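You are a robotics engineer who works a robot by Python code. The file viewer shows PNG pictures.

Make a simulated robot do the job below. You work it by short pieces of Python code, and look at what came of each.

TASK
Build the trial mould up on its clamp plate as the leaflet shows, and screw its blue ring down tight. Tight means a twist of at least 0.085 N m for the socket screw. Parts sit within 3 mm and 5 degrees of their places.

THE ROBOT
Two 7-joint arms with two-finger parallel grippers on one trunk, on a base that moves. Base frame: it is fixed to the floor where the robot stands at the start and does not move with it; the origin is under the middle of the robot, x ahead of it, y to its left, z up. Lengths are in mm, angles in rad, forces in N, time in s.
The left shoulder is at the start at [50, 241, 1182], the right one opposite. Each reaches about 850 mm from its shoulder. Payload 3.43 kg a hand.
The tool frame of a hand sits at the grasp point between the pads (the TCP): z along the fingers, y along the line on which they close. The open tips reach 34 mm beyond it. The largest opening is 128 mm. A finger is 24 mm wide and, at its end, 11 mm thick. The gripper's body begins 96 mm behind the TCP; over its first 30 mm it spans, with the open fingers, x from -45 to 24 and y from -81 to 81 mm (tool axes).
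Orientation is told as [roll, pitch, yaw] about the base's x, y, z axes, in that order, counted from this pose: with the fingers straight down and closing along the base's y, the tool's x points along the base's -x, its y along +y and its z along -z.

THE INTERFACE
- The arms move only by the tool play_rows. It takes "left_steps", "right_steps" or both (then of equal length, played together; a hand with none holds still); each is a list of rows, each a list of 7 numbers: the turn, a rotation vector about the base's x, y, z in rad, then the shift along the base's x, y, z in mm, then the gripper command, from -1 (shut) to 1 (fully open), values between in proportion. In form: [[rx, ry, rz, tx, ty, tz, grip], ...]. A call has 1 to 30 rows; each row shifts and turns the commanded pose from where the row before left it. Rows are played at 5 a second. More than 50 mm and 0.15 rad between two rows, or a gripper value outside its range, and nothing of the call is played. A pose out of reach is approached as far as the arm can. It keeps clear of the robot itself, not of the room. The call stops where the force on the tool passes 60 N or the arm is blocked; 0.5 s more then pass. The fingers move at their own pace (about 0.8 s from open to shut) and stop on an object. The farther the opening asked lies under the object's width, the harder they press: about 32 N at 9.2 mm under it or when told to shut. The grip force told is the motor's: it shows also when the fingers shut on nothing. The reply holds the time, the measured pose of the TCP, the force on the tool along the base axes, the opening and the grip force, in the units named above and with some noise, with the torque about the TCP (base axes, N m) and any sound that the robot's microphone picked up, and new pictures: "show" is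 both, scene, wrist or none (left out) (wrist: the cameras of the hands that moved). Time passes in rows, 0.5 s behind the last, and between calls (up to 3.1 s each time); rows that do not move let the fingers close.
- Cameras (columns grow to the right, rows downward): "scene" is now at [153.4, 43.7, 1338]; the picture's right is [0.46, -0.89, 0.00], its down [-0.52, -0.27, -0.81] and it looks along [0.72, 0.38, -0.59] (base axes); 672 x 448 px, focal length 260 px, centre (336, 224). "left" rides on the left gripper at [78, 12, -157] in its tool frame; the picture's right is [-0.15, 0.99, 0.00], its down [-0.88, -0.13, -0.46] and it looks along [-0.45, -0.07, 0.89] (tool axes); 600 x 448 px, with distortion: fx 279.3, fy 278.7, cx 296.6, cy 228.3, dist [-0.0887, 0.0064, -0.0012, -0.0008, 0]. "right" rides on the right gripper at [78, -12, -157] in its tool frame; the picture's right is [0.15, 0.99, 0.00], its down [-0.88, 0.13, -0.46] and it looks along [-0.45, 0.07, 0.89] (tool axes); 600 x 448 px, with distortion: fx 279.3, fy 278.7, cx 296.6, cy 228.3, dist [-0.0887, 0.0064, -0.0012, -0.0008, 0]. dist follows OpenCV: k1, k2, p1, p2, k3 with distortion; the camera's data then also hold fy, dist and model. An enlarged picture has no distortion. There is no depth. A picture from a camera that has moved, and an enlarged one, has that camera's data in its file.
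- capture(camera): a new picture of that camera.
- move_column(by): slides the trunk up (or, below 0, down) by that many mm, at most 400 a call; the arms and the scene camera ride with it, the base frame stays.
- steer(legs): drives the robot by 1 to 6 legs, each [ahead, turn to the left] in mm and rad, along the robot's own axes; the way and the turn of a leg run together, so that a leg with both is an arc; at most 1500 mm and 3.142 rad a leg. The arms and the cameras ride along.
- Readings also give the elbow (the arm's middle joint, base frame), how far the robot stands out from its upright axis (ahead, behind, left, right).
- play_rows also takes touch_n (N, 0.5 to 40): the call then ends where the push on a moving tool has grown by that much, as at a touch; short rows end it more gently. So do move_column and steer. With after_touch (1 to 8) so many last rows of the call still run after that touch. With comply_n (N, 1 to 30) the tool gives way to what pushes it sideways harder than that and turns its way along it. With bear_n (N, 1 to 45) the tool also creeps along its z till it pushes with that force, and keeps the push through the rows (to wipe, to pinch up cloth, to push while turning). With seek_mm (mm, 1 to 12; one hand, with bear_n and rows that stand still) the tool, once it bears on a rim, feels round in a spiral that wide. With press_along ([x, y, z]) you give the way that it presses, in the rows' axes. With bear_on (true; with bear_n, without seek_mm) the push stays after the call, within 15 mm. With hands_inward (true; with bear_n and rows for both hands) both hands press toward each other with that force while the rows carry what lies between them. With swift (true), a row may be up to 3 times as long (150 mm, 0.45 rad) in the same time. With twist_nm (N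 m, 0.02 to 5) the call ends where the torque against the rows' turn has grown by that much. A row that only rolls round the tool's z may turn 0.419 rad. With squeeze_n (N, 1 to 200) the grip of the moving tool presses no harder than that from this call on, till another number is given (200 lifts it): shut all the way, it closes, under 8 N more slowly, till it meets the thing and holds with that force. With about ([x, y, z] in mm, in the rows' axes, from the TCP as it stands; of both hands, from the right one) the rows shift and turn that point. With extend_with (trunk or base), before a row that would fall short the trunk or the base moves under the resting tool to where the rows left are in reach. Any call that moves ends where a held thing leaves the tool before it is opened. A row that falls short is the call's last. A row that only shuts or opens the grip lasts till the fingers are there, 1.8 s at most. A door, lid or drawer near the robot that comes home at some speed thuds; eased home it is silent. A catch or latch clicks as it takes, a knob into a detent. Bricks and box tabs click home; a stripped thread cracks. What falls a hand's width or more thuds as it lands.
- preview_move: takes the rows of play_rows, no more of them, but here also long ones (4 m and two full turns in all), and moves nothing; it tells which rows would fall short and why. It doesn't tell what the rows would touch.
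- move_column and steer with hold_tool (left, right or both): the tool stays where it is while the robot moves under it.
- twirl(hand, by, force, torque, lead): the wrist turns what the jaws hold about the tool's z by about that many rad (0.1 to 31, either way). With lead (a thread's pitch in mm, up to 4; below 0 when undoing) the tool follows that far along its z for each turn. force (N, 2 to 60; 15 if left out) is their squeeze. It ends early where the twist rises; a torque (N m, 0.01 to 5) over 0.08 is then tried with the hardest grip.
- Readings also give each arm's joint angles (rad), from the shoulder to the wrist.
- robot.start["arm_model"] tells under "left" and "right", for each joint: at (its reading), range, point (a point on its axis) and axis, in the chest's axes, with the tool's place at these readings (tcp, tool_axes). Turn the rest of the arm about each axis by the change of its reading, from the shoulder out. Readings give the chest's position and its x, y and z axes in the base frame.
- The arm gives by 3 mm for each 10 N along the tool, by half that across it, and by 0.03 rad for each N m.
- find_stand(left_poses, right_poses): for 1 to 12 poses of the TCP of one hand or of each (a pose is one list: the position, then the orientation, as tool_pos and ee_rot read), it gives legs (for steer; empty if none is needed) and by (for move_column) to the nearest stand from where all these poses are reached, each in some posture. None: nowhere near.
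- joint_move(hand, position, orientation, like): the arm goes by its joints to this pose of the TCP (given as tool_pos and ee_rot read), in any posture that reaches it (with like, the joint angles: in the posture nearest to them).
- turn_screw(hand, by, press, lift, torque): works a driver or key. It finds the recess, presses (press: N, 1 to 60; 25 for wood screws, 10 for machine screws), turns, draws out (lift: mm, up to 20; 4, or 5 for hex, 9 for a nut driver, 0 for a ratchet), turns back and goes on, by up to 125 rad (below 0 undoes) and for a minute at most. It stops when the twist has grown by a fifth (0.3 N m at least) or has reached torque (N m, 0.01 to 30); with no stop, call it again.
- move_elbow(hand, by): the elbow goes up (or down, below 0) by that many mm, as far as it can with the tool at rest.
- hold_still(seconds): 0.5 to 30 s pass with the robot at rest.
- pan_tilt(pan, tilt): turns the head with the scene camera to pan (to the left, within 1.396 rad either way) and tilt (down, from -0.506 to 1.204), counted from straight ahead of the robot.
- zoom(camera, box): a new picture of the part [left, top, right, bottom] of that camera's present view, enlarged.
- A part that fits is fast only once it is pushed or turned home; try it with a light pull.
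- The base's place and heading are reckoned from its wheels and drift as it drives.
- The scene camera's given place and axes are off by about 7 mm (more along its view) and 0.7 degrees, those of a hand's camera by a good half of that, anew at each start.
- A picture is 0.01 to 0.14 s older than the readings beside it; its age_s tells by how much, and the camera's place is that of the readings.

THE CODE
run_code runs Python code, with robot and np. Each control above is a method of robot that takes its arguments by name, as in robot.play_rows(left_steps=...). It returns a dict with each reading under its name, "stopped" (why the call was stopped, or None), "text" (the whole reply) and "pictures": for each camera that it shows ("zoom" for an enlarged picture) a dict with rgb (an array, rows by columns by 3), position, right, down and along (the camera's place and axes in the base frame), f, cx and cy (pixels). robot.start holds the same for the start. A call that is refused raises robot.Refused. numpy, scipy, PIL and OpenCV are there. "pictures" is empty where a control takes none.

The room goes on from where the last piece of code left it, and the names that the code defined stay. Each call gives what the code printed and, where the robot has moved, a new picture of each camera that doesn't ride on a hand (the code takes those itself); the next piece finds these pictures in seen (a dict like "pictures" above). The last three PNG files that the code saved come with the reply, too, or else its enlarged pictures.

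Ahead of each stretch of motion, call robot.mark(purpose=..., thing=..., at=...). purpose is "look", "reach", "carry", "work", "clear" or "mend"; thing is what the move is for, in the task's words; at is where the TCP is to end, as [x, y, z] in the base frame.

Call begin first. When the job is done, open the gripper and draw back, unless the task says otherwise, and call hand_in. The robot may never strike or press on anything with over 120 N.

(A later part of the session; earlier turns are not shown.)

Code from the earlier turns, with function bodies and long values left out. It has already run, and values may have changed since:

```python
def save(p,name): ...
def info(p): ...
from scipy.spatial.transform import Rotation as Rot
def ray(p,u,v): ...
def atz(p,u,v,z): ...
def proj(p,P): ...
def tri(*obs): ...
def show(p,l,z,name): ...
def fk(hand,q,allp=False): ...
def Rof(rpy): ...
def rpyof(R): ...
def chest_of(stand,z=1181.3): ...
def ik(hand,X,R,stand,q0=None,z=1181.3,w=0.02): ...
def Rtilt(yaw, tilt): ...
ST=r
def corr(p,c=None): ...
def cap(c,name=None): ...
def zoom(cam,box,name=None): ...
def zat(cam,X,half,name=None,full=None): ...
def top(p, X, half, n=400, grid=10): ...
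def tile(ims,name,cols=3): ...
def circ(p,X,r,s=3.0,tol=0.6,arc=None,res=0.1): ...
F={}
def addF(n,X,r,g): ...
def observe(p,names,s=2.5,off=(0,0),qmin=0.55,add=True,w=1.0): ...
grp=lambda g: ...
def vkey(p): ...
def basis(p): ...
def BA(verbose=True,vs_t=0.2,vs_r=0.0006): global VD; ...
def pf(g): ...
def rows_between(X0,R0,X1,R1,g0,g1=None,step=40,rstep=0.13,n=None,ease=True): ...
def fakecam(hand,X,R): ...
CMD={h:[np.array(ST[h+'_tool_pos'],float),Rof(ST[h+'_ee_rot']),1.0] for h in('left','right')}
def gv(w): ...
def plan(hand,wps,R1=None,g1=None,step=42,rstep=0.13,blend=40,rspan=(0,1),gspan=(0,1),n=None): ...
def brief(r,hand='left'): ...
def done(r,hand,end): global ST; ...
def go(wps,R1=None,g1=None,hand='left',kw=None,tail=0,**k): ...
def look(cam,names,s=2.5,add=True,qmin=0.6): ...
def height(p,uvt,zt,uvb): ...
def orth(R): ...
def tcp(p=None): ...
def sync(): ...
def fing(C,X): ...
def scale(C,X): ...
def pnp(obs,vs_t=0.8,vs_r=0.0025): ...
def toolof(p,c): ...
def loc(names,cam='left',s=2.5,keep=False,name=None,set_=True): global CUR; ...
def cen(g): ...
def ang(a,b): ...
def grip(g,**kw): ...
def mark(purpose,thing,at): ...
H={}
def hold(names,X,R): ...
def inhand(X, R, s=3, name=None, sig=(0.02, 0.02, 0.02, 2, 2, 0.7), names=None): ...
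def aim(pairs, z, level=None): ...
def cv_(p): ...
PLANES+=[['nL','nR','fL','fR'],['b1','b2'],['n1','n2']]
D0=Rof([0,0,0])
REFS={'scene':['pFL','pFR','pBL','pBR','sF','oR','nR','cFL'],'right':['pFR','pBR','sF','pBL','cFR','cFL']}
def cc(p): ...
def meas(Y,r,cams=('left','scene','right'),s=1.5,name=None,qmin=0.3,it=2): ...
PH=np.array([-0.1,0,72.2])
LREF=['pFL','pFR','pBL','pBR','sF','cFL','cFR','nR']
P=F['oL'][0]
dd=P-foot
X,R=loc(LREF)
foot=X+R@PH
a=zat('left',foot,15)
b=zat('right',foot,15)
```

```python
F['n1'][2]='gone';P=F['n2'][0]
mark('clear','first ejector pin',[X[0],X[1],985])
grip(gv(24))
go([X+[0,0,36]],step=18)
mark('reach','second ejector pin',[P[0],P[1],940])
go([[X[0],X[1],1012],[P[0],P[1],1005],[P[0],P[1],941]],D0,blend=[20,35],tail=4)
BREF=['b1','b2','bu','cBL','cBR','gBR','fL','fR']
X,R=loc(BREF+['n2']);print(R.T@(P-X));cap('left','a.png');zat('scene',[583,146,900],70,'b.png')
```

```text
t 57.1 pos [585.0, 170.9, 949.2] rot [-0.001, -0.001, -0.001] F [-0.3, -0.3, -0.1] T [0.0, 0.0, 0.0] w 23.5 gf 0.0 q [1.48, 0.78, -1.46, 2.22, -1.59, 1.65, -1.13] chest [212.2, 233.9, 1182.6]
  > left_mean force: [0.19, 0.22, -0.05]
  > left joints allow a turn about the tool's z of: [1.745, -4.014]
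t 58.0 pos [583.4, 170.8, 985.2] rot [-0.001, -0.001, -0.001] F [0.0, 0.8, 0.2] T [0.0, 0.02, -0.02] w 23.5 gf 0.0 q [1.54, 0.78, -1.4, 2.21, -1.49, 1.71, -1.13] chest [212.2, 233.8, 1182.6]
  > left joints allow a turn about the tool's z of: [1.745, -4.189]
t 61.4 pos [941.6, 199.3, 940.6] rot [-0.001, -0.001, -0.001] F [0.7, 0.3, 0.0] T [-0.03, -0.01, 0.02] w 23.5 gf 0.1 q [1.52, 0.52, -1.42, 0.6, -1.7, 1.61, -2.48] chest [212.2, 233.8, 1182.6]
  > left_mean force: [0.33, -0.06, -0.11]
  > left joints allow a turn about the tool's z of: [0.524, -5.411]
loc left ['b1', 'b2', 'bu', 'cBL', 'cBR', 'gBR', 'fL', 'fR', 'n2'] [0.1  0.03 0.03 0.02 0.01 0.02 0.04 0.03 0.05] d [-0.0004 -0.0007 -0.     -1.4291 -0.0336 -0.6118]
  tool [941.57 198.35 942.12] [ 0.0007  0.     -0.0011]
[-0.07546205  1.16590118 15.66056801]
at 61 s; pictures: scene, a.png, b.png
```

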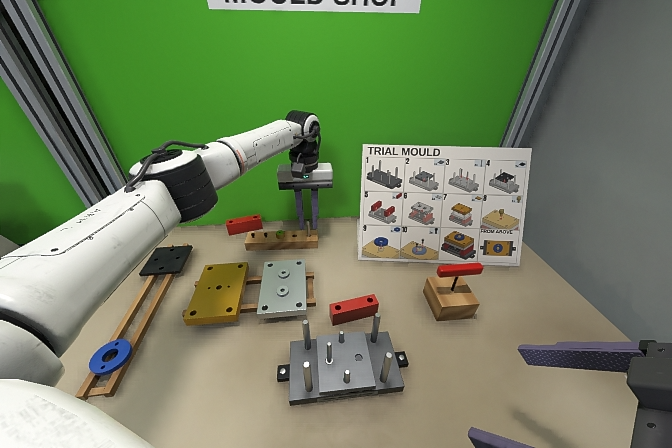

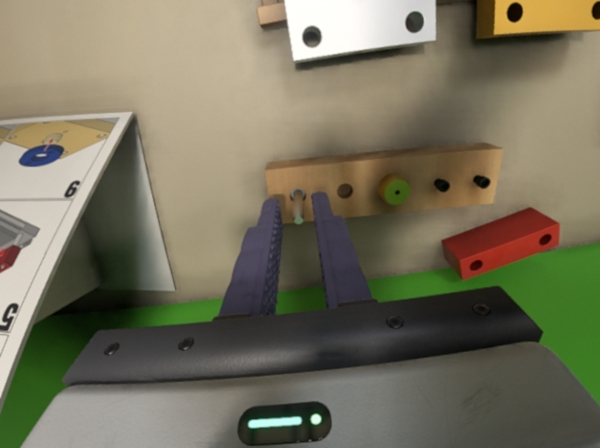

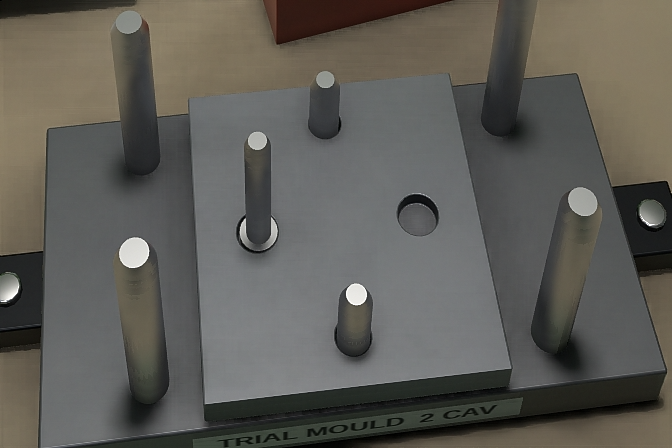

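```python
go([X+[0,0.9,-1]],None,gv(14),n=1)
grip(-1)
P=F['oR'][0];F['n2'][2]='gone'
mark('carry','second ejector pin',[P[0],P[1],949])
X=CMD['left'][0]
if 5<ST['left_grip_width']<10:
    go([X+[0,0,18]],step=9)
    go([[X[0],X[1],1030],[P[0],P[1],1030],[P[0],P[1],960]],D0,blend=[65,40],tail=6)
    X,R=loc(LREF,s=3.5)
    for cam in REFS:loc([n for n in REFS[cam] if n!='oR'],cam,s=4)
    tp=meas(X+R@[0,0,15],2.8,cams=('left','scene'),name='c.png');hd=meas(tp+[0,0,-53.5],6.05,cams=('left','scene'),name='b.png')
    print(R.T@(hd-X),R.T@(tp-X),P)
    a=zat('left',hd,15);b=zat('right',hd,15);tile([a['rgb'],b['rgb']],'a.png')
```

```text
t 62.2 pos [941.7, 200.3, 939.5] rot [-0.001, -0.001, -0.001] F [-0.4, -0.4, 0.2] T [0.01, 0.04, -0.01] w 13.8 gf 0.1 q [1.52, 0.52, -1.42, 0.61, -1.7, 1.6, -2.48] chest [212.2, 233.8, 1182.6]
  > left joints allow a turn about the tool's z of: [0.524, -5.411]
t 63.0 pos [941.6, 200.3, 939.4] rot [-0.001, -0.001, -0.001] F [-0.2, 0.6, 1.0] T [0.0, 0.0, -0.03] w 6.7 gf 22.5 q [1.52, 0.52, -1.42, 0.61, -1.7, 1.6, -2.48] chest [212.2, 233.9, 1182.6]
  > left_mean force: [-0.02, 0.22, 0.11]
  > left joints allow a turn about the tool's z of: [0.524, -5.411]
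t 63.8 pos [942.9, 200.5, 958.5] rot [-0.001, -0.001, -0.001] F [-0.1, 0.5, 0.9] T [0.03, 0.0, 0.03] w 6.7 gf 22.9 q [1.55, 0.52, -1.42, 0.6, -1.7, 1.63, -2.48] chest [212.2, 233.7, 1182.6]
  > left joints allow a turn about the tool's z of: [0.524, -5.411]
t 67.9 pos [582.7, 123.4, 957.4] rot [-0.007, 0.002, 0.002] F [0.0, 0.0, 0.0] T [-0.01, 0.01, 0.02] w 6.7 gf 22.8 q [1.51, 0.63, -1.46, 2.07, -1.58, 1.66, -1.12] chest [212.1, 232.6, 1179.4]
  > left_mean force: [0.02, 0.06, -0.2]
  > left joints allow a turn about the tool's z of: [1.745, -4.014]
loc left ['pFL', 'pFR', 'pBL', 'sF', 'cFL', 'cFR'] [0.02 0.04 0.03 0.07 0.04 0.04] d [ 0.0007  0.0007  0.0011  0.2127 -0.7706 -0.4315]
  tool [582.27 123.14 956.45] [-0.0052  0.0018  0.0003]
loc scene ['pFL', 'pFR', 'pBL', 'sF', 'cFL'] [0.02 0.02 0.02 0.01 0.03] d [-0.0001  0.0005 -0.     -0.1783  0.0796  0.0098]
loc right ['pFR', 'pBR', 'sF'] [0.05 0.03 0.02] d [-0.0011  0.0016 -0.0005  0.5643 -0.0793 -0.0957]
meas [582.34 123.01 942.52] [0.01 0.01] [('left', [582.3, 123.02, 942.62], np.float64(2.8), 0.86), ('scene', [582.27, 123.02, 942.62], np.float64(2.78), 0.72)]
meas [582.06 122.76 889.34] [0.02 0.02] [('left', [581.92, 122.8, 889.77], np.float64(6.05), 0.74), ('scene', [581.84, 122.8, 889.77], np.float64(6.05), 0.81)]
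[ 0.08641788 -0.03679524 67.11237634] [-0.09427146 -0.06394883 13.93659261] [583.58538391 119.91496625 881.52829653]
at 68 s; pictures: scene, c.png, b.png, a.png
```

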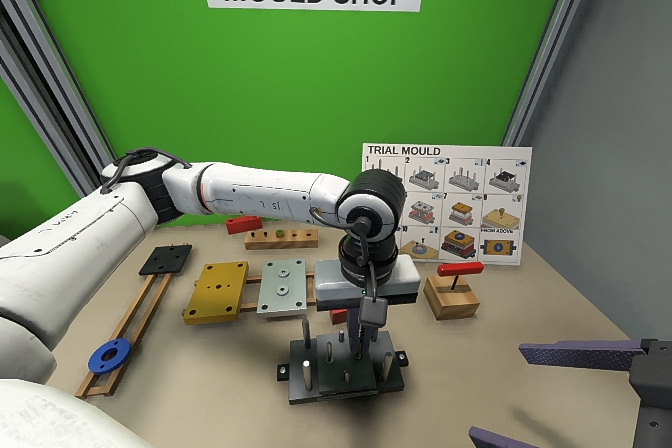

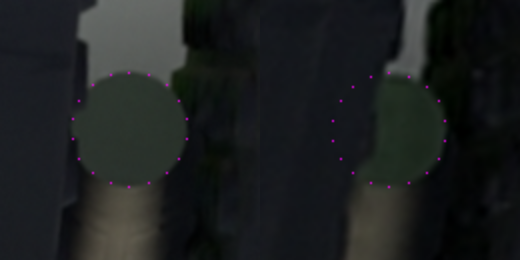

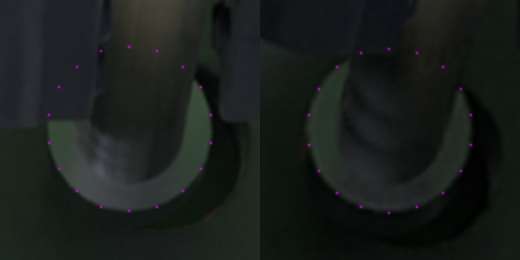

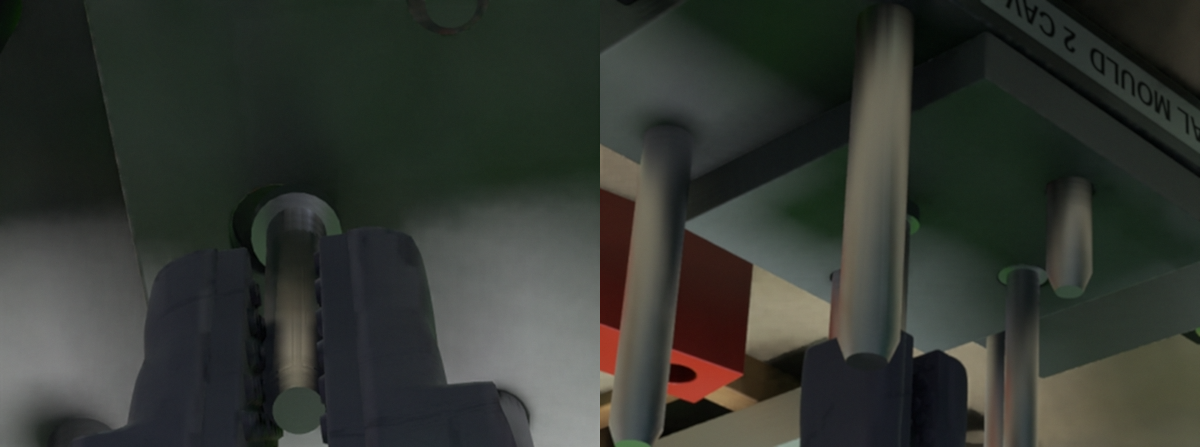

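```python
PH=np.array([0,0,71.4]);foot=X+R@PH;dd=P-foot;print(dd)
go([X+[dd[0]*0.6,dd[1]*0.6,0]],Rot.from_rotvec([0.003,-0.001,0]).as_matrix()@R,n=1,tail=2)
X,R=loc(LREF);foot=X+R@PH;print('foot',foot.round(2),(P-foot).round(2))
a=zat('left',foot,15,'a.png')
```

```text
[ 1.44253896 -2.85711608 -3.52576013]
t 68.6 pos [585.7, 120.3, 957.3] rot [0.003, 0.0, 0.0] F [0.4, 0.3, -0.5] T [0.0, 0.0, 0.0] w 6.7 gf 23.1 q [1.51, 0.62, -1.46, 2.05, -1.58, 1.66, -1.12] chest [212.1, 232.7, 1179.4]
  > left_mean force: [-0.08, -0.23, -0.02]
  > left joints allow a turn about the tool's z of: [1.745, -4.014]
loc left ['pFL', 'pFR', 'pBL', 'sF', 'cFL', 'cFR'] [0.03 0.03 0.02 0.07 0.05 0.06] d [ 0.0007 -0.0003  0.0005  0.7912 -1.4431 -0.8052]
  tool [583.95 120.48 956.4 ] [ 0.0043  0.0014 -0.    ]
foot [583.85 120.79 885.  ] [-0.26 -0.87 -3.47]
at 69 s; pictures: scene, a.png
```

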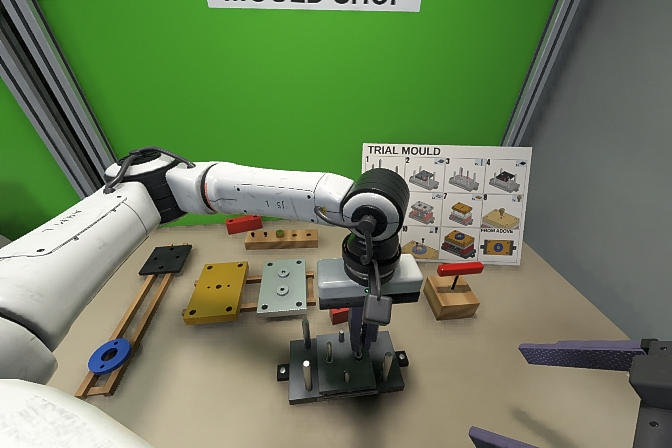

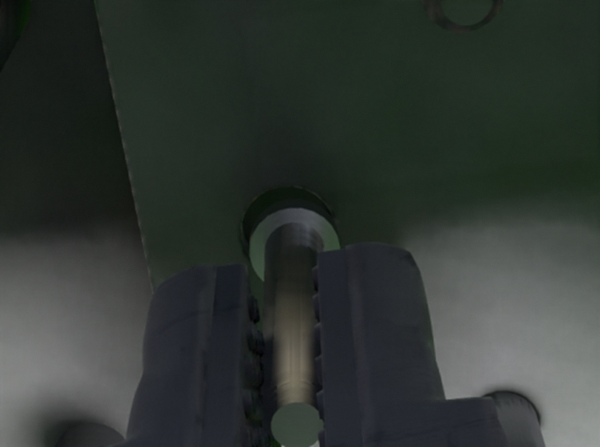

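```python
dd=P-foot
go([X+[dd[0]*.8,dd[1]*.8,-1.5],X+[dd[0]*.8,dd[1]*.8,-10]],blend=0.2,step=1.5,kw=dict(touch_n=3),tail=2)
X,R=loc(LREF);foot=X+R@PH;print('foot',foot.round(2),(P-foot).round(2))
a=zat('left',foot,15);b=zat('scene',foot,15);tile([a['rgb'],b['rgb']],'a.png')
```

```text
t 71.0 pos [585.4, 119.4, 948.9] rot [0.001, 0.0, 0.002] F [0.4, 0.6, 1.0] T [-0.04, -0.02, 0.0] w 6.7 gf 23.4 q [1.5, 0.61, -1.47, 2.05, -1.6, 1.65, -1.12] chest [212.1, 232.7, 1179.4]
  > left_mean force: [-0.39, -0.51, 0.82]
  > left joints allow a turn about the tool's z of: [1.745, -4.189]
loc left ['pFL', 'pFR', 'pBL', 'sF', 'cFL', 'cFR'] [0.01 0.04 0.03 0.06 0.01 0.04] d [-0.0006  0.0018 -0.0007  0.2325 -1.073  -0.4521]
  tool [584.04 119.51 948.6 ] [0.0036 0.0009 0.0004]
foot [583.98 119.77 877.21] [-0.39  0.14  4.32]
at 71 s; pictures: scene, a.png
```

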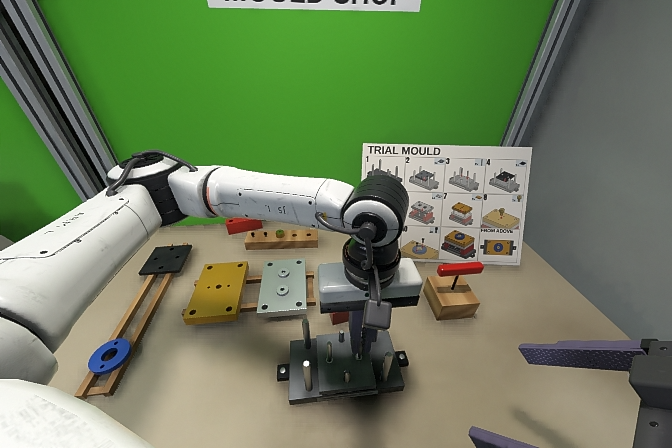

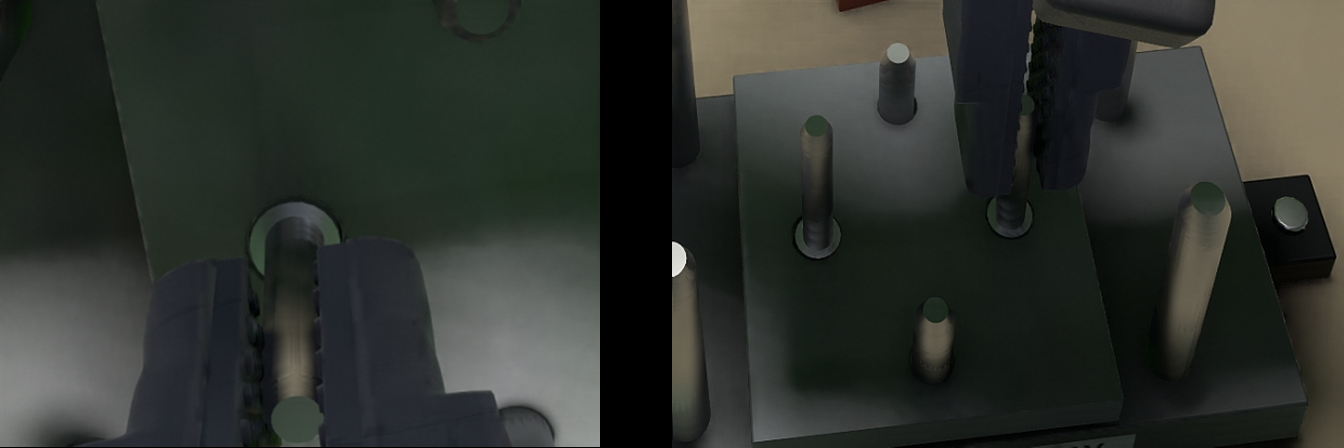

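```python
ck=cen('black');yk=ang('kF','kB');print(ck,yk)
mark('clear','second ejector pin',[X[0],X[1],988])
grip(gv(24))
go([X+[0,0,40]],step=20)
mark('reach','black retainer plate',[ck[0],ck[1],900.5])
wp=[[X[0],X[1],1020],[ck[0],ck[1],1000],[ck[0],ck[1],918]];k=dict(blend=[18,60],gspan=(0.25,0.8))
pv=robot.preview_move(left_steps=plan('left',wp,Rof([0,0,yk]),gv(106),**k)[0])['text'];print(pv)
if pv.startswith('every'):
    go(wp,Rof([0,0,yk]),gv(106),tail=3,**k)
    X,R=loc(grp('black')+['gBL','gBR','gC','gL','gR'],keep=True);print(R.T@(ck-X));cap('left','a.png')
    addF('tL',[583.8,171.4,934.6],2.8,'tips');addF('tR',[584,119.6,934.6],2.8,'tips')
    vs=look('scene',grp('clamp')+grp('tips')+['nL','nR'])+look('right',['pFR','pBR','sF','pBL','tL','tR'],qmin=0.5,s=3);tile(vs,'b.png',9)
```

```text
[885.53632227 561.86768746 873.71909488] 0.015088582224157791
t 71.8 pos [585.4, 119.4, 948.9] rot [0.001, 0.0, 0.002] F [0.2, -0.4, -0.4] T [-0.02, 0.01, -0.03] w 23.6 gf 0.2 q [1.5, 0.61, -1.47, 2.05, -1.6, 1.65, -1.12] chest [212.1, 232.7, 1179.4]
  > left_mean force: [0.33, -0.16, 0.03]
  > left joints allow a turn about the tool's z of: [1.745, -4.189]
t 72.6 pos [586.0, 118.6, 989.1] rot [0.001, 0.0, 0.002] F [-0.4, 1.3, 0.3] T [-0.02, 0.0, -0.07] w 23.6 gf 0.1 q [1.56, 0.61, -1.41, 2.04, -1.5, 1.72, -1.12] chest [212.0, 232.7, 1179.4]
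  > left joints allow a turn about the tool's z of: [1.745, -4.189]
every row is in reach
t 76.7 pos [886.5, 561.6, 919.3] rot [-0.004, 0.002, 0.015] F [0.5, -0.6, 0.3] T [0.01, 0.01, 0.01] w 106.4 gf 0.2 q [1.27, 1.47, -1.32, 1.21, -1.58, 1.52, -2.81] chest [211.0, 234.2, 1181.7]
  > left_mean force: [0.12, -0.01, -0.3]
  > left joints allow a turn about the tool's z of: [0.175, -5.76]
loc left ['kF', 'kB', 'kL', 'kR', 'gBL', 'gBR', 'gC', 'gL', 'gR'] [0.02 0.07 0.05 0.1  0.02 0.06 0.02 0.02 0.06] d [0.0014 0.0008 0.0004 1.1803 0.7894 0.3658]
  tool [886.1  560.3  919.07] [-0.0035  0.0025  0.0155]
[ 0.42488669  1.7329849  45.34548178]
at 77 s; pictures: scene, a.png, b.png
```

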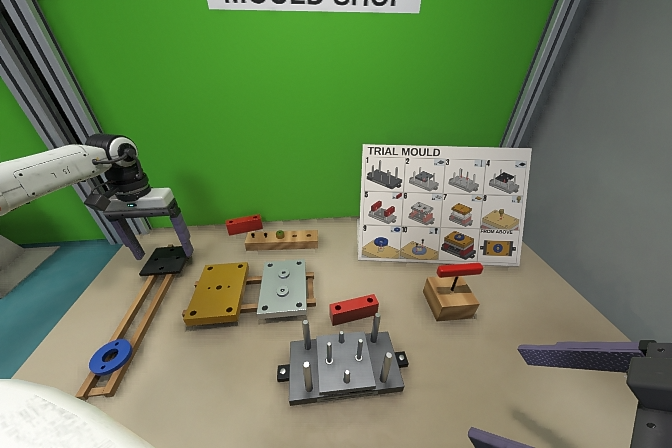

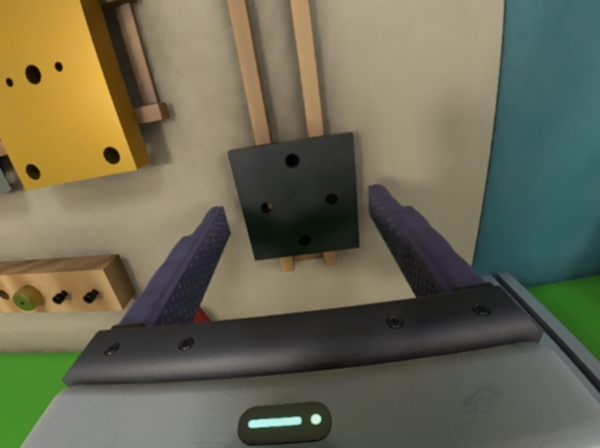

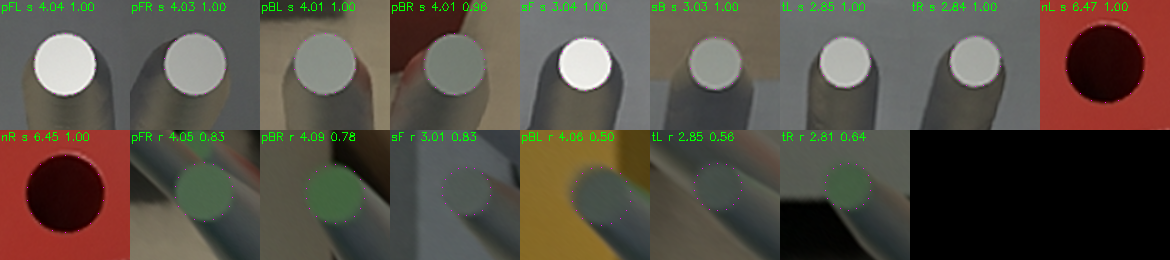

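```python
PLANES.append(['tL','tR']);sd=BA(vs_t=0.8,vs_r=0.002,verbose=False);pf('tips');pf('clamp');pf('black')
X,R=loc(grp('black')+['gBL','gBR','gC','gL','gR'])
ck=cen('black');yk=ang('kF','kB')
go([[ck[0],ck[1]-0.3,900.3]],Rof([-0.001,0.001,yk]),gv(101),step=10,kw=dict(squeeze_n=200),tail=1)
X,R=loc(grp('black')+['gBL','gBR','gC','gL','gR']);print(R.T@(ck-X))
if abs(X[2]-900.5)<1.0:
    grip(-1);hold(grp('black'),X,R)
    Ct=cen('tips');C0=cen(['pFL','pFR','pBL','pBR']);Y0=(ang('pFR','pFL')+ang('pBR','pBL'))/2-np.pi/2
    mark('carry','black retainer plate',[C0[0],C0[1],917])
    go([[X[0],X[1],1015],[C0[0],C0[1],1015],[Ct[0],Ct[1],980]],Rof([0,0,Y0]),blend=[80,18],tail=4)
    X,R=loc(LREF+['gFR'],s=3.5);o=inhand(X,R,name='c.png')
    Xn,Rn=aim({'kL':'tL','kR':'tR','kF':'sF','kB':'sB'},946)
cap('left','a.png');zat('right',[C0[0],C0[1],925],70,'b.png')
```

```text
tL [583.46 171.29 935.44]; tR [583.73 119.57 935.43]; 
pFL [548.03 207.44 948.85]; pFR [549.35  83.47 948.89]; pBL [618.02 208.17 948.85]; pBR [619.42  84.2  948.83]; sF [549.61 145.46 908.04]; sB [617.56 146.2  908.07]; 
kF [851.35 561.07 873.86]; kB [919.28 562.11 873.86]; kL [884.86 587.52 873.87]; kR [885.72 535.61 873.86]; 
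loc left ['kF', 'kB', 'kL', 'kR', 'gBL', 'gBR', 'gC', 'gL', 'gR'] [0.02 0.03 0.04 0.07 0.03 0.02 0.   0.01 0.06] d [0.0007 0.0008 0.0002 0.8772 0.5047 0.2658]
  tool [885.88 560.02 919.09] [-0.0038  0.0018  0.0156]
t 77.5 pos [887.3, 560.8, 899.1] rot [-0.004, 0.004, 0.015] F [-0.3, -0.2, -0.3] T [-0.01, -0.01, -0.01] w 103.6 gf 0.0 q [1.23, 1.46, -1.34, 1.19, -1.56, 1.46, -2.82] chest [211.0, 234.1, 1181.7]
  > left joints allow a turn about the tool's z of: [0.175, -5.76]
loc left ['kF', 'kB', 'kL', 'kR', 'gBL', 'gL'] [0.06 0.03 0.06 0.02 0.01 0.02] d [ 0.0009 -0.002  -0.0019 -0.912   0.2371 -1.1289]
  tool [886.16 561.51 898.82] [-0.005   0.0032  0.0149]
[ 0.7818613   0.20795969 24.9615829 ]
at 78 s; pictures: scene, a.png, b.png
```

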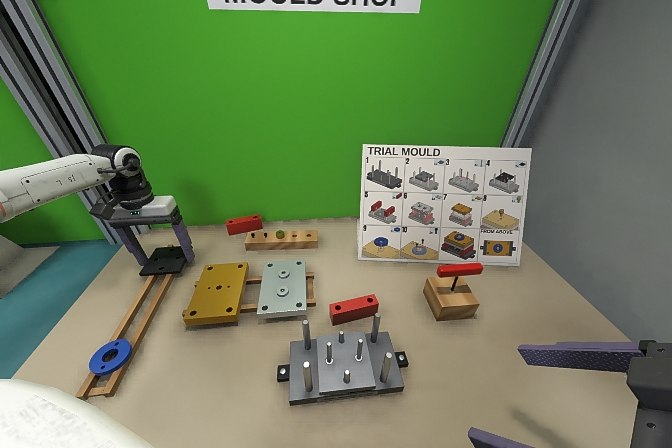

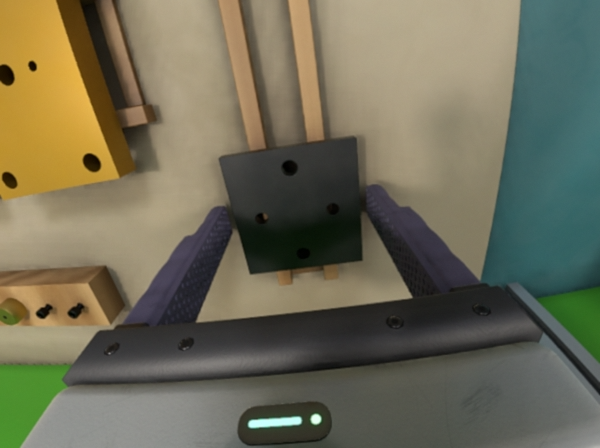

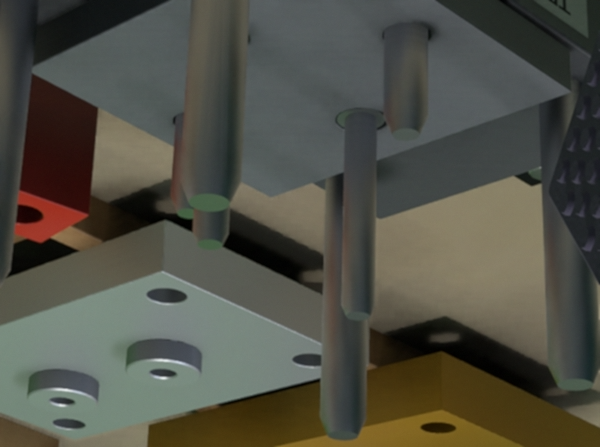

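```python
go([X+[-0.5,0,1.6]],None,gv(97),n=1)
grip(-1)
X,R=loc(grp('black')+['gBL','gC','gL']);hold(grp('black'),X,R);print(H)
Ct=cen('tips');C0=cen(['pFL','pFR','pBL','pBR']);Y0=(ang('pFR','pFL')+ang('pBR','pBL'))/2-np.pi/2
if X[2]<903 and ST['left_grip_width']>88:
    mark('carry','black retainer plate',[C0[0],C0[1],917])
    go([[X[0],X[1],1015],[Ct[0],Ct[1],1015],[Ct[0],Ct[1],980]],Rof([0,0,Y0]),blend=[80,18],tail=4)
    X,R=loc(LREF+['gFR'],s=3.5);o=inhand(X,R,name='c.png')
    Xn,Rn=aim({'kL':'tL','kR':'tR','kF':'sF','kB':'sB'},946)
cap('left','a.png');zat('right',[C0[0],C0[1],925],70,'b.png')
```

```text
t 78.2 pos [886.6, 562.6, 901.2] rot [0.004, 0.001, 0.014] F [0.0, -0.4, 0.2] T [-0.03, -0.01, -0.02] w 97.4 gf 0.1 q [1.23, 1.46, -1.34, 1.2, -1.57, 1.47, -2.81] chest [211.0, 234.2, 1181.7]
  > left joints allow a turn about the tool's z of: [0.175, -5.76]
t 79.1 pos [886.6, 562.6, 901.2] rot [0.002, 0.001, 0.014] F [-0.4, -0.2, -0.3] T [0.14, 0.01, -0.01] w 91.6 gf 32.2 q [1.23, 1.46, -1.34, 1.2, -1.57, 1.47, -2.81] chest [211.0, 234.1, 1181.7]
  > left_mean force: [-0.13, -0.04, 0.6]
  > left joints allow a turn about the tool's z of: [0.175, -5.76]
loc left ['kF', 'kB', 'kL', 'kR', 'gBL', 'gL'] [0.06 0.   0.06 0.02 0.06 0.04] d [ 0.001  -0.0013  0.0002  0.2927 -0.1321 -0.5443]
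  tool [886.13 561.44 901.09] [0.002  0.0027 0.0155]
{'kF': array([34.70868964,  0.1154352 , 27.31904961]), 'kB': array([-33.22760866,   0.10479291,  27.1380646 ]), 'kL': array([ 0.79500188, 26.04062514, 27.27257719]), 'kR': array([  0.72939926, -25.87348887,  27.17445784])}
t 83.4 pos [584.0, 145.4, 980.9] rot [-0.005, -0.002, 0.011] F [0.7, -0.2, -5.5] T [0.02, 0.01, -0.05] w 91.6 gf 31.7 q [1.51, 0.69, -1.37, 2.14, -1.53, 1.73, -1.1] chest [211.7, 233.5, 1181.5]
  > left_mean force: [-0.04, 0.02, -6.08]
  > left joints allow a turn about the tool's z of: [1.745, -4.014]
loc left ['pFL', 'pFR', 'cFR', 'nR', 'gFR'] [0.02 0.02 0.08 0.04 0.02] d [-0.0004  0.     -0.0001  0.0052 -1.1152 -0.871 ]
  tool [582.89 145.76 980.97] [-0.0029 -0.0021  0.0105]
inhand ['h_kF', 'h_kB', 'h_kL', 'h_kR'] shift [ 0.0026 -0.0056  0.0009  0.0771 -0.0423 -0.374 ] res 0.03
   {'kF': [548.32, 145.36, 953.01], 'kB': [616.25, 146.13, 953.72], 'kL': [581.93, 171.67, 953.31], 'kR': [582.59, 119.76, 953.43]}
aim d [ 1.61 -0.16 -7.38] turn [ 0.0021  0.0104 -0.0029]
at 83 s; pictures: scene, c.png, a.png, b.png
```

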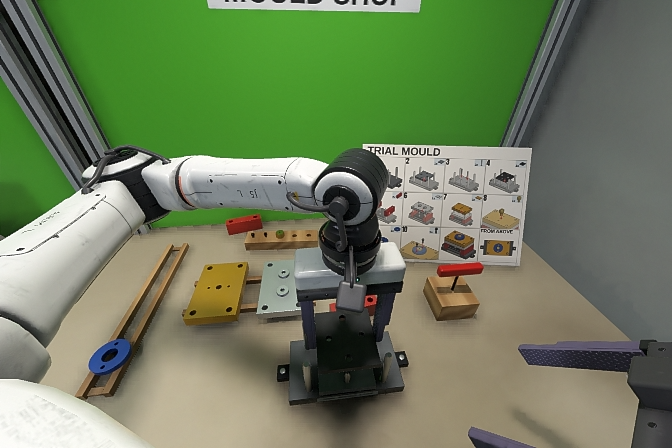

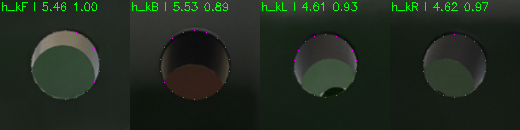

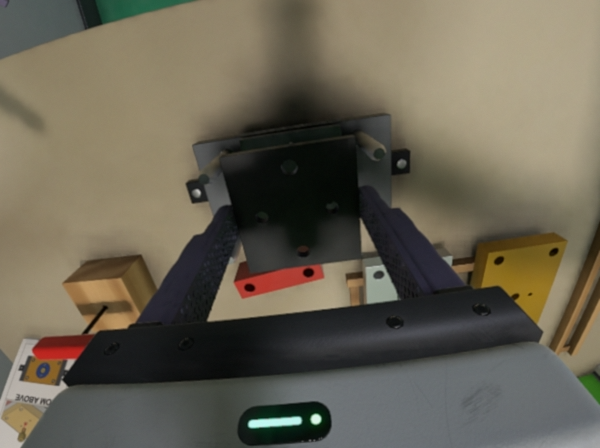

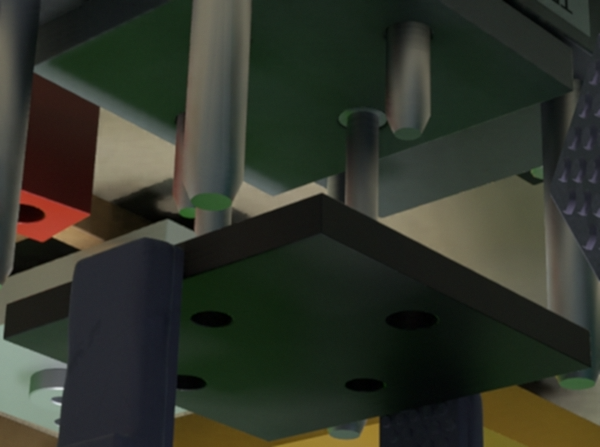

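```python
PK={'kL':'tL','kR':'tR','kF':'sF','kB':'sB'}
go([Xn+[0,0,1]],Rn,n=2,tail=2)
X,R=loc(LREF+['gFR']);o=inhand(X,R,name='c.png');Xn,Rn=aim(PK,945)
```

```text
t 84.3 pos [584.1, 146.4, 974.3] rot [-0.004, 0.007, 0.01] F [-0.3, 0.4, -6.8] T [-0.03, 0.0, 0.01] w 91.6 gf 32.3 q [1.49, 0.7, -1.38, 2.14, -1.54, 1.72, -1.11] chest [211.7, 233.5, 1181.5]
  > left_mean force: [-0.37, 0.27, -5.96]
  > left joints allow a turn about the tool's z of: [1.745, -4.014]
loc left ['pFL', 'pFR', 'pBR', 'cFR', 'nR', 'gFR'] [0.04 0.02 0.35 0.05 0.04 0.03] d [-0.0002  0.0001 -0.0007  0.1847 -0.3467 -0.5024]
  tool [584.18 146.62 974.05] [-0.002   0.0061  0.0113]
inhand ['h_kF', 'h_kB', 'h_kL', 'h_kR'] shift [ 0.0002  0.0006 -0.      0.0119  0.0026  0.0215] res 0.01
   {'kF': [549.39, 146.22, 946.42], 'kB': [617.32, 147.03, 946.53], 'kL': [582.99, 172.55, 946.45], 'kR': [583.68, 120.64, 946.5]}
aim d [ 0.29 -1.01 -1.48] turn [ 0.0011  0.0016 -0.0036]
at 84 s; pictures: scene, c.png
```

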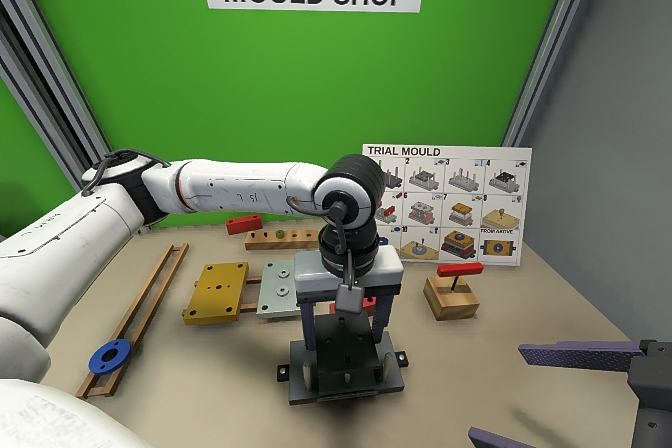

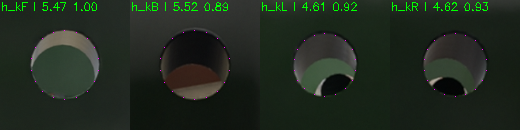

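```python
Xa=X+[0.25,-0.85,-1.5]
go([Xa,Xa+[0,0,-25]],Rot.from_rotvec([0,0,-0.002]).as_matrix()@R,blend=0.3,step=3.5,kw=dict(touch_n=4),tail=2)
X,R=loc(['pFL','pFR','cFR','nR','gFR','gFL']);o=inhand(X,R,name='c.png');Xn,Rn=aim(PK,917)
zat('right',[C0[0],C0[1],915],70,'b.png')
```

```text
t 86.9 pos [583.4, 144.4, 947.5] rot [-0.003, 0.007, 0.012] F [0.6, -0.5, -6.2] T [-0.04, -0.02, 0.03] w 91.6 gf 32.0 q [1.44, 0.7, -1.42, 2.14, -1.62, 1.68, -1.12] chest [211.7, 233.5, 1181.5]
  > left_mean force: [-0.08, 0.08, -6.02]
  > left joints allow a turn about the tool's z of: [1.745, -4.189]
loc left ['pFL', 'pFR', 'cFR', 'nR', 'gFR', 'gFL'] [0.02 0.01 0.05 0.01 0.01 0.02] d [ 0.0001  0.0011 -0.0008 -0.2166 -1.5181 -1.5022]
  tool [583.44 144.92 947.07] [-0.0019  0.0067  0.011 ]
inhand ['h_kF', 'h_kB', 'h_kL', 'h_kR'] shift [ 0.0014  0.0117 -0.0008 -0.152   0.0323  0.6331] res 0.04
   {'kF': [548.49, 144.6, 920.49], 'kB': [616.42, 145.33, 919.76], 'kL': [582.11, 170.89, 920.14], 'kR': [582.75, 118.98, 920.11]}
aim d [ 0.86  0.69 -3.12] turn [-0.0004 -0.0107 -0.0025]
at 87 s; pictures: scene, c.png, b.png
```

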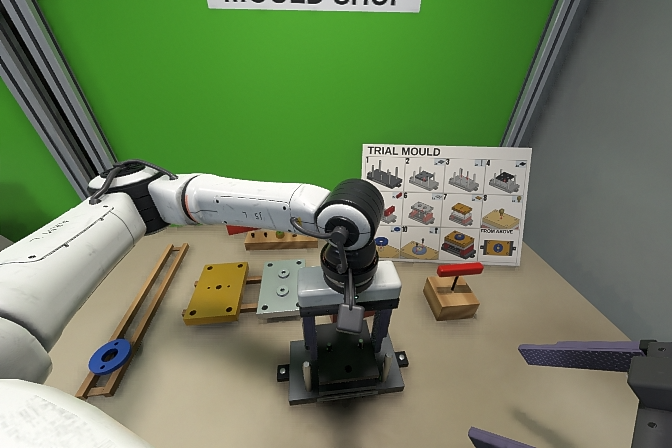

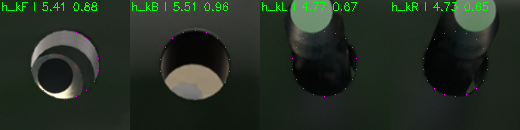

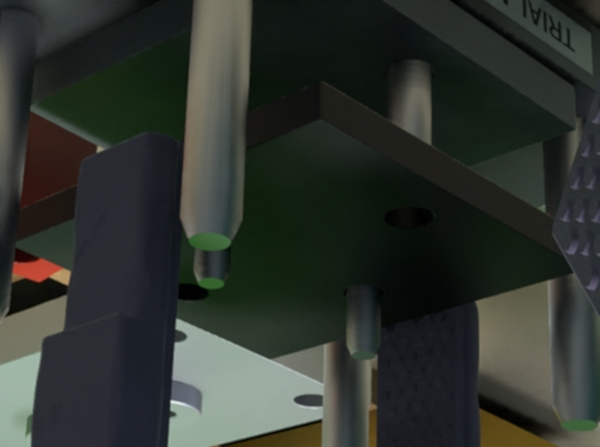

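```python
Xa=X+[0.85,0.7,-3]
go([Xa,Xa+[0,0,-30]],blend=0.5,step=3.5,kw=dict(touch_n=9),tail=2)
X,R=loc(['pFL','pFR','sF','sB','gFR','gFL']);print('top',(X+R@[0,0,27.5]).round(2))
zat('right',[C0[0],C0[1],895],70,'b.png')
```

```text
t 90.0 pos [585.8, 145.9, 917.8] rot [0.004, 0.004, 0.012] F [-1.0, -0.2, -5.8] T [0.0, -0.02, 0.03] w 91.6 gf 31.6 q [1.39, 0.7, -1.46, 2.13, -1.69, 1.64, -1.13] chest [211.6, 233.5, 1181.4]
  > left joints allow a turn about the tool's z of: [1.745, -4.189]
  > stopped in row 13 (left hand): the force on the tool changed by as much as was asked; the commanded pose now lies on the row's line, as far along as the tool got
loc left ['pFL', 'pFR', 'sF', 'sB', 'gFR'] [0.01 0.02 0.06 0.04 0.01] d [ 0.001   0.0003 -0.0023 -1.2556 -0.9826 -1.8078]
  tool [584.75 145.48 918.29] [0.0051 0.0027 0.0114]
top [584.68 145.62 890.79]
at 90 s; pictures: scene, b.png
```

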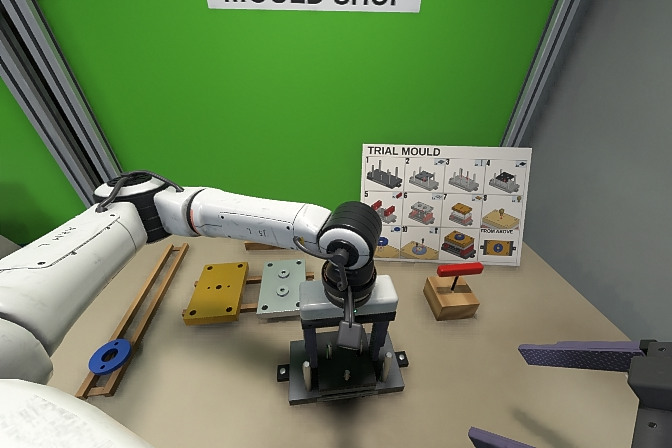

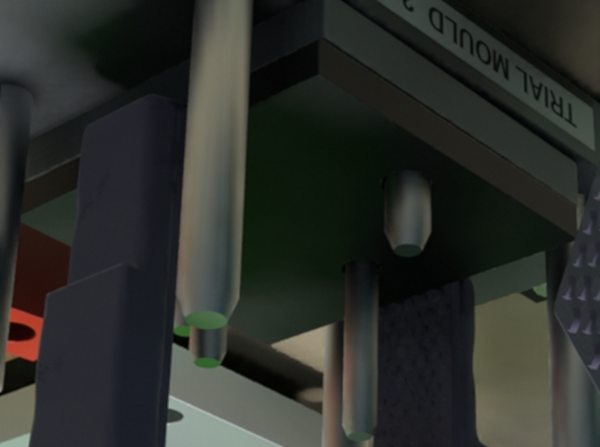

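```python
for n in grp('black'):F[n][2]='gone'
cn=cen('redn');yn=ang('nR','nL')-np.pi/2;print(cn,yn)
mark('clear','black retainer plate',[X[0],X[1],995])
grip(gv(102))
go([X+[0,0,78]],step=35,n=3)
mark('reach','near red spacer',[cn[0],cn[1],904])
go([[X[0],X[1],1012],[cn[0],cn[1],1012],[cn[0],cn[1],904]],Rof([0,0,yn]),gv(116),blend=[15,40],rspan=(0,0.7),gspan=(0.1,0.5),step=35,tail=3)
X,R=loc(['nL','nR','pBR','pBL','sB','cFR','cBR','tL','tR'],name='c.png');print(R.T@(cn-X));cap('left','a.png');zat('scene',[583,146,900],70,'b.png')
```

```text
[690.03054438 110.48732313 889.56421266] 0.17343450708995567
t 90.5 pos [586.0, 145.6, 918.1] rot [0.002, 0.002, 0.012] F [-0.5, 0.0, -0.2] T [0.0, 0.0, -0.05] w 101.4 gf 0.0 q [1.39, 0.7, -1.46, 2.13, -1.69, 1.64, -1.13] chest [211.4, 233.5, 1181.6]
  > left_mean force: [-0.73, 0.45, -1.59]
  > left joints allow a turn about the tool's z of: [1.745, -4.189]
t 91.6 pos [586.5, 144.8, 995.6] rot [0.002, 0.004, 0.012] F [0.6, 0.1, 0.2] T [-0.02, 0.03, -0.01] w 101.4 gf 0.0 q [1.52, 0.68, -1.34, 2.12, -1.49, 1.76, -1.11] chest [211.4, 233.5, 1181.5]
  > left joints allow a turn about the tool's z of: [1.745, -4.014]
t 94.1 pos [690.1, 112.2, 903.4] rot [-0.002, -0.001, 0.176] F [0.0, 0.6, -0.5] T [-0.01, 0.04, 0.0] w 116.9 gf 0.3 q [1.42, 0.66, -1.49, 1.73, -1.69, 1.58, -1.32] chest [212.3, 232.7, 1177.5]
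  > left_mean force: [-0.09, 0.26, 0.02]
  > left joints allow a turn about the tool's z of: [1.571, -4.363]
loc left ['nL', 'nR', 'pBR', 'pBL', 'sB', 'tL', 'tR'] [0.07 0.01 0.06 0.03 0.15 0.19 0.08] d [ 0.0022  0.0018 -0.001   0.7947 -1.5036 -1.3103]
  tool [689.45 111.74 903.56] [ 0.0003 -0.      0.1738]
[-0.35786137 -1.34457842 13.99914978]
at 94 s; pictures: scene, c.png, a.png, b.png
```

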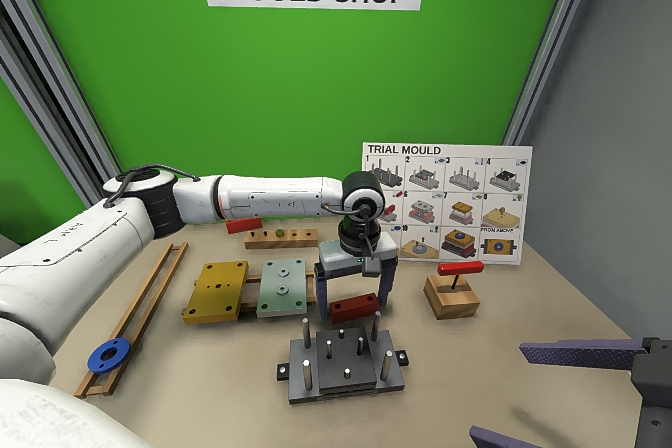

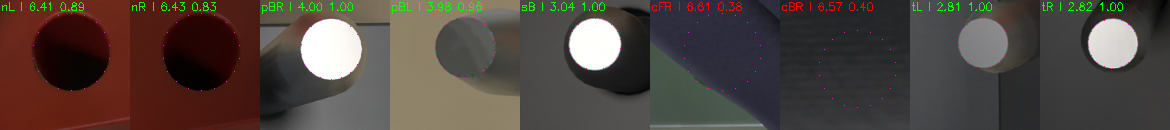

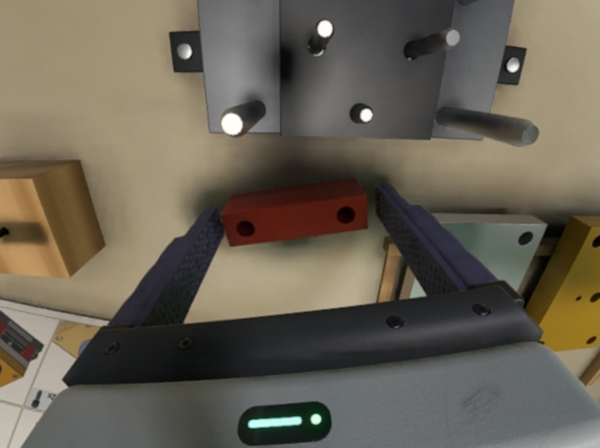

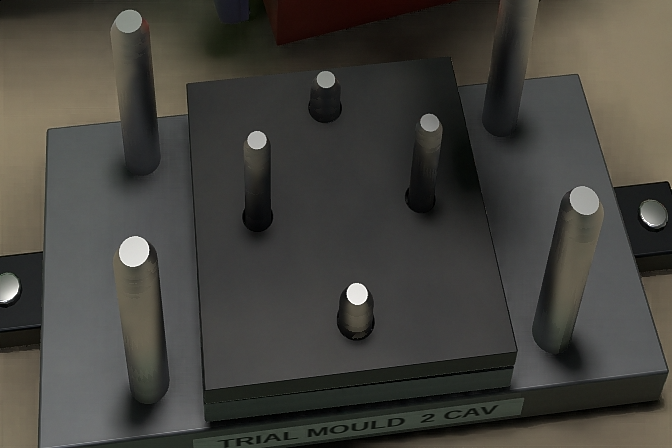

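```python
loc(['pFR','pBR','sF','pBL'],'right',s=4);loc(['pFL','pFR','pBL','pBR','sF','sB'],'scene')
a=zat('right',[536,100,882],15);b=zat('scene',[536,146,882],15);tile([a['rgb'],b['rgb']],'a.png')
print(proj(cc(a),[[536.5,99.5,z] for z in(870.5,881.5,889.7)]).round(0))
```

```text
loc right ['pFR', 'pBR', 'sF', 'pBL'] [0.04 0.07 0.05 0.06] d [-0.0005  0.0008 -0.0004  0.5554  0.061  -0.1795]
loc scene ['pFL', 'pFR', 'pBL', 'pBR', 'sF', 'sB'] [0.02 0.01 0.02 0.01 0.01 0.06] d [ 0.0002  0.0002  0.     -0.0679  0.1745 -0.0468]
[[289. 181.]
 [288. 225.]
 [287. 258.]]
at 94 s; pictures: a.png
```

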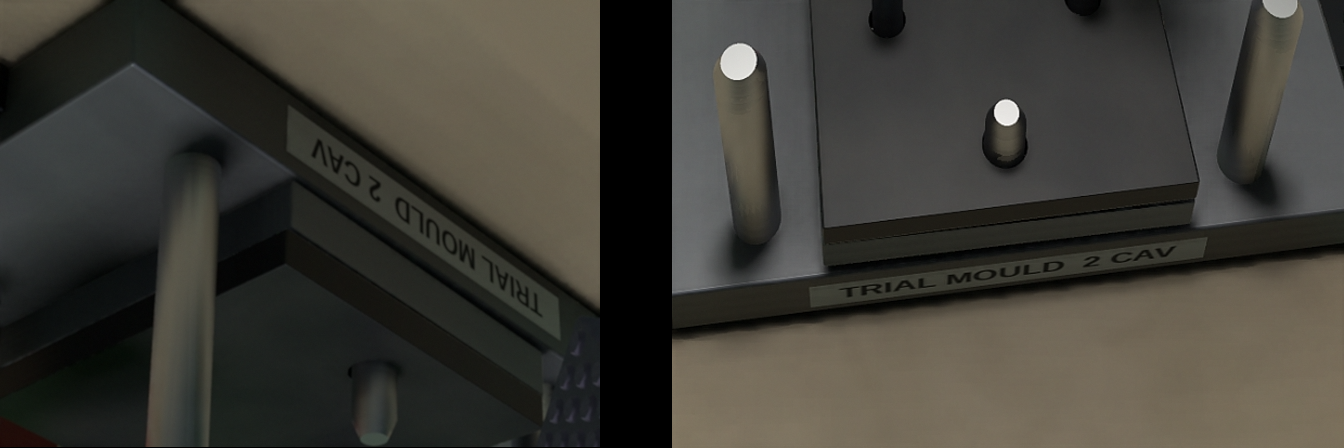

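```python
go([X+[0.3,-0.9,0]],None,gv(104),n=1)
grip(-1)
X,R=loc(['pBR','pBL','sB']);hold(grp('redn'),X,R);inhand(X,R,sig=(.001,.001,.02,2,2,.05));print(H)
Pc=cen(['pFR','pBR']);R90=Rof([0,0,Y0+np.pi/2])
mark('carry','near red spacer',[Pc[0],Pc[1],924])
wp=[[X[0],X[1],1028],[Pc[0],Pc[1],1028],[Pc[0],Pc[1],1012]];k=dict(blend=[25,8],rspan=(0.12,0.95),rstep=0.145)
pv=robot.preview_move(left_steps=plan('left',wp,R90,**k)[0])['text'];print(pv)
rows,_=plan('left',wp,R90,**k);c_=np.cumsum(rows,0)
print(np.c_[c_[:,2]+yn,c_[:,3:6]+X].round(2))
```

```text
t 94.9 pos [692.0, 110.0, 904.3] rot [-0.002, -0.001, 0.174] F [-0.3, -0.7, 0.9] T [0.03, 0.0, 0.02] w 103.8 gf 0.0 q [1.42, 0.65, -1.49, 1.73, -1.69, 1.58, -1.32] chest [212.3, 232.7, 1177.5]
  > left joints allow a turn about the tool's z of: [1.571, -4.363]
t 96.1 pos [692.1, 110.2, 904.3] rot [-0.002, -0.001, 0.176] F [-0.3, -2.8, 0.6] T [0.18, 0.03, -0.02] w 100.0 gf 32.4 q [1.42, 0.66, -1.49, 1.73, -1.69, 1.58, -1.32] chest [212.3, 232.7, 1177.5]
  > left_mean force: [-0.2, 0.07, -0.11]
  > left joints allow a turn about the tool's z of: [1.571, -4.363]
loc left ['pBR', 'pBL', 'sB'] [0.02 0.02 0.06] d [ 0.0038  0.0024  0.0002  1.2325 -1.2496 -1.009 ]
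  tool [690.28 110.56 904.4 ] [0.0036 0.0008 0.1737]
inhand ['h_nL', 'h_nR'] shift [ 0.0001  0.     -0.0002 -0.1662  0.1022 -0.0185] res 0.08
   {'nL': [683.83, 145.05, 889.55], 'nR': [695.89, 76.13, 889.54]}
{'nL': array([ 0.37035624, 35.03081933, 14.9824466 ]), 'nR': array([  0.40594841, -34.93371087,  14.7352137 ])}
every row is in reach
[[   0.17  690.28  110.56  910.31]
 [   0.17  690.28  110.56  924.1 ]
 [   0.25  690.28  110.56  943.79]
 [   0.39  690.28  110.56  963.49]
 [   0.54  690.28  110.56  983.18]
 [   0.68  690.28  110.56 1002.87]
 [   0.82  684.65  109.14 1021.2 ]
 [   0.96  667.28  104.76 1027.94]
 [   1.1   648.19   99.94 1028.  ]
 [   1.24  629.09   95.12 1028.  ]
 [   1.38  610.     90.3  1028.  ]
 [   1.52  590.9    85.48 1027.94]
 [   1.58  584.39   83.84 1017.91]
 [   1.58  584.39   83.84 1012.  ]]
at 96 s; pictures: scene, 724_zoom.png, 726_zoom.png, 727_zoom.png
```

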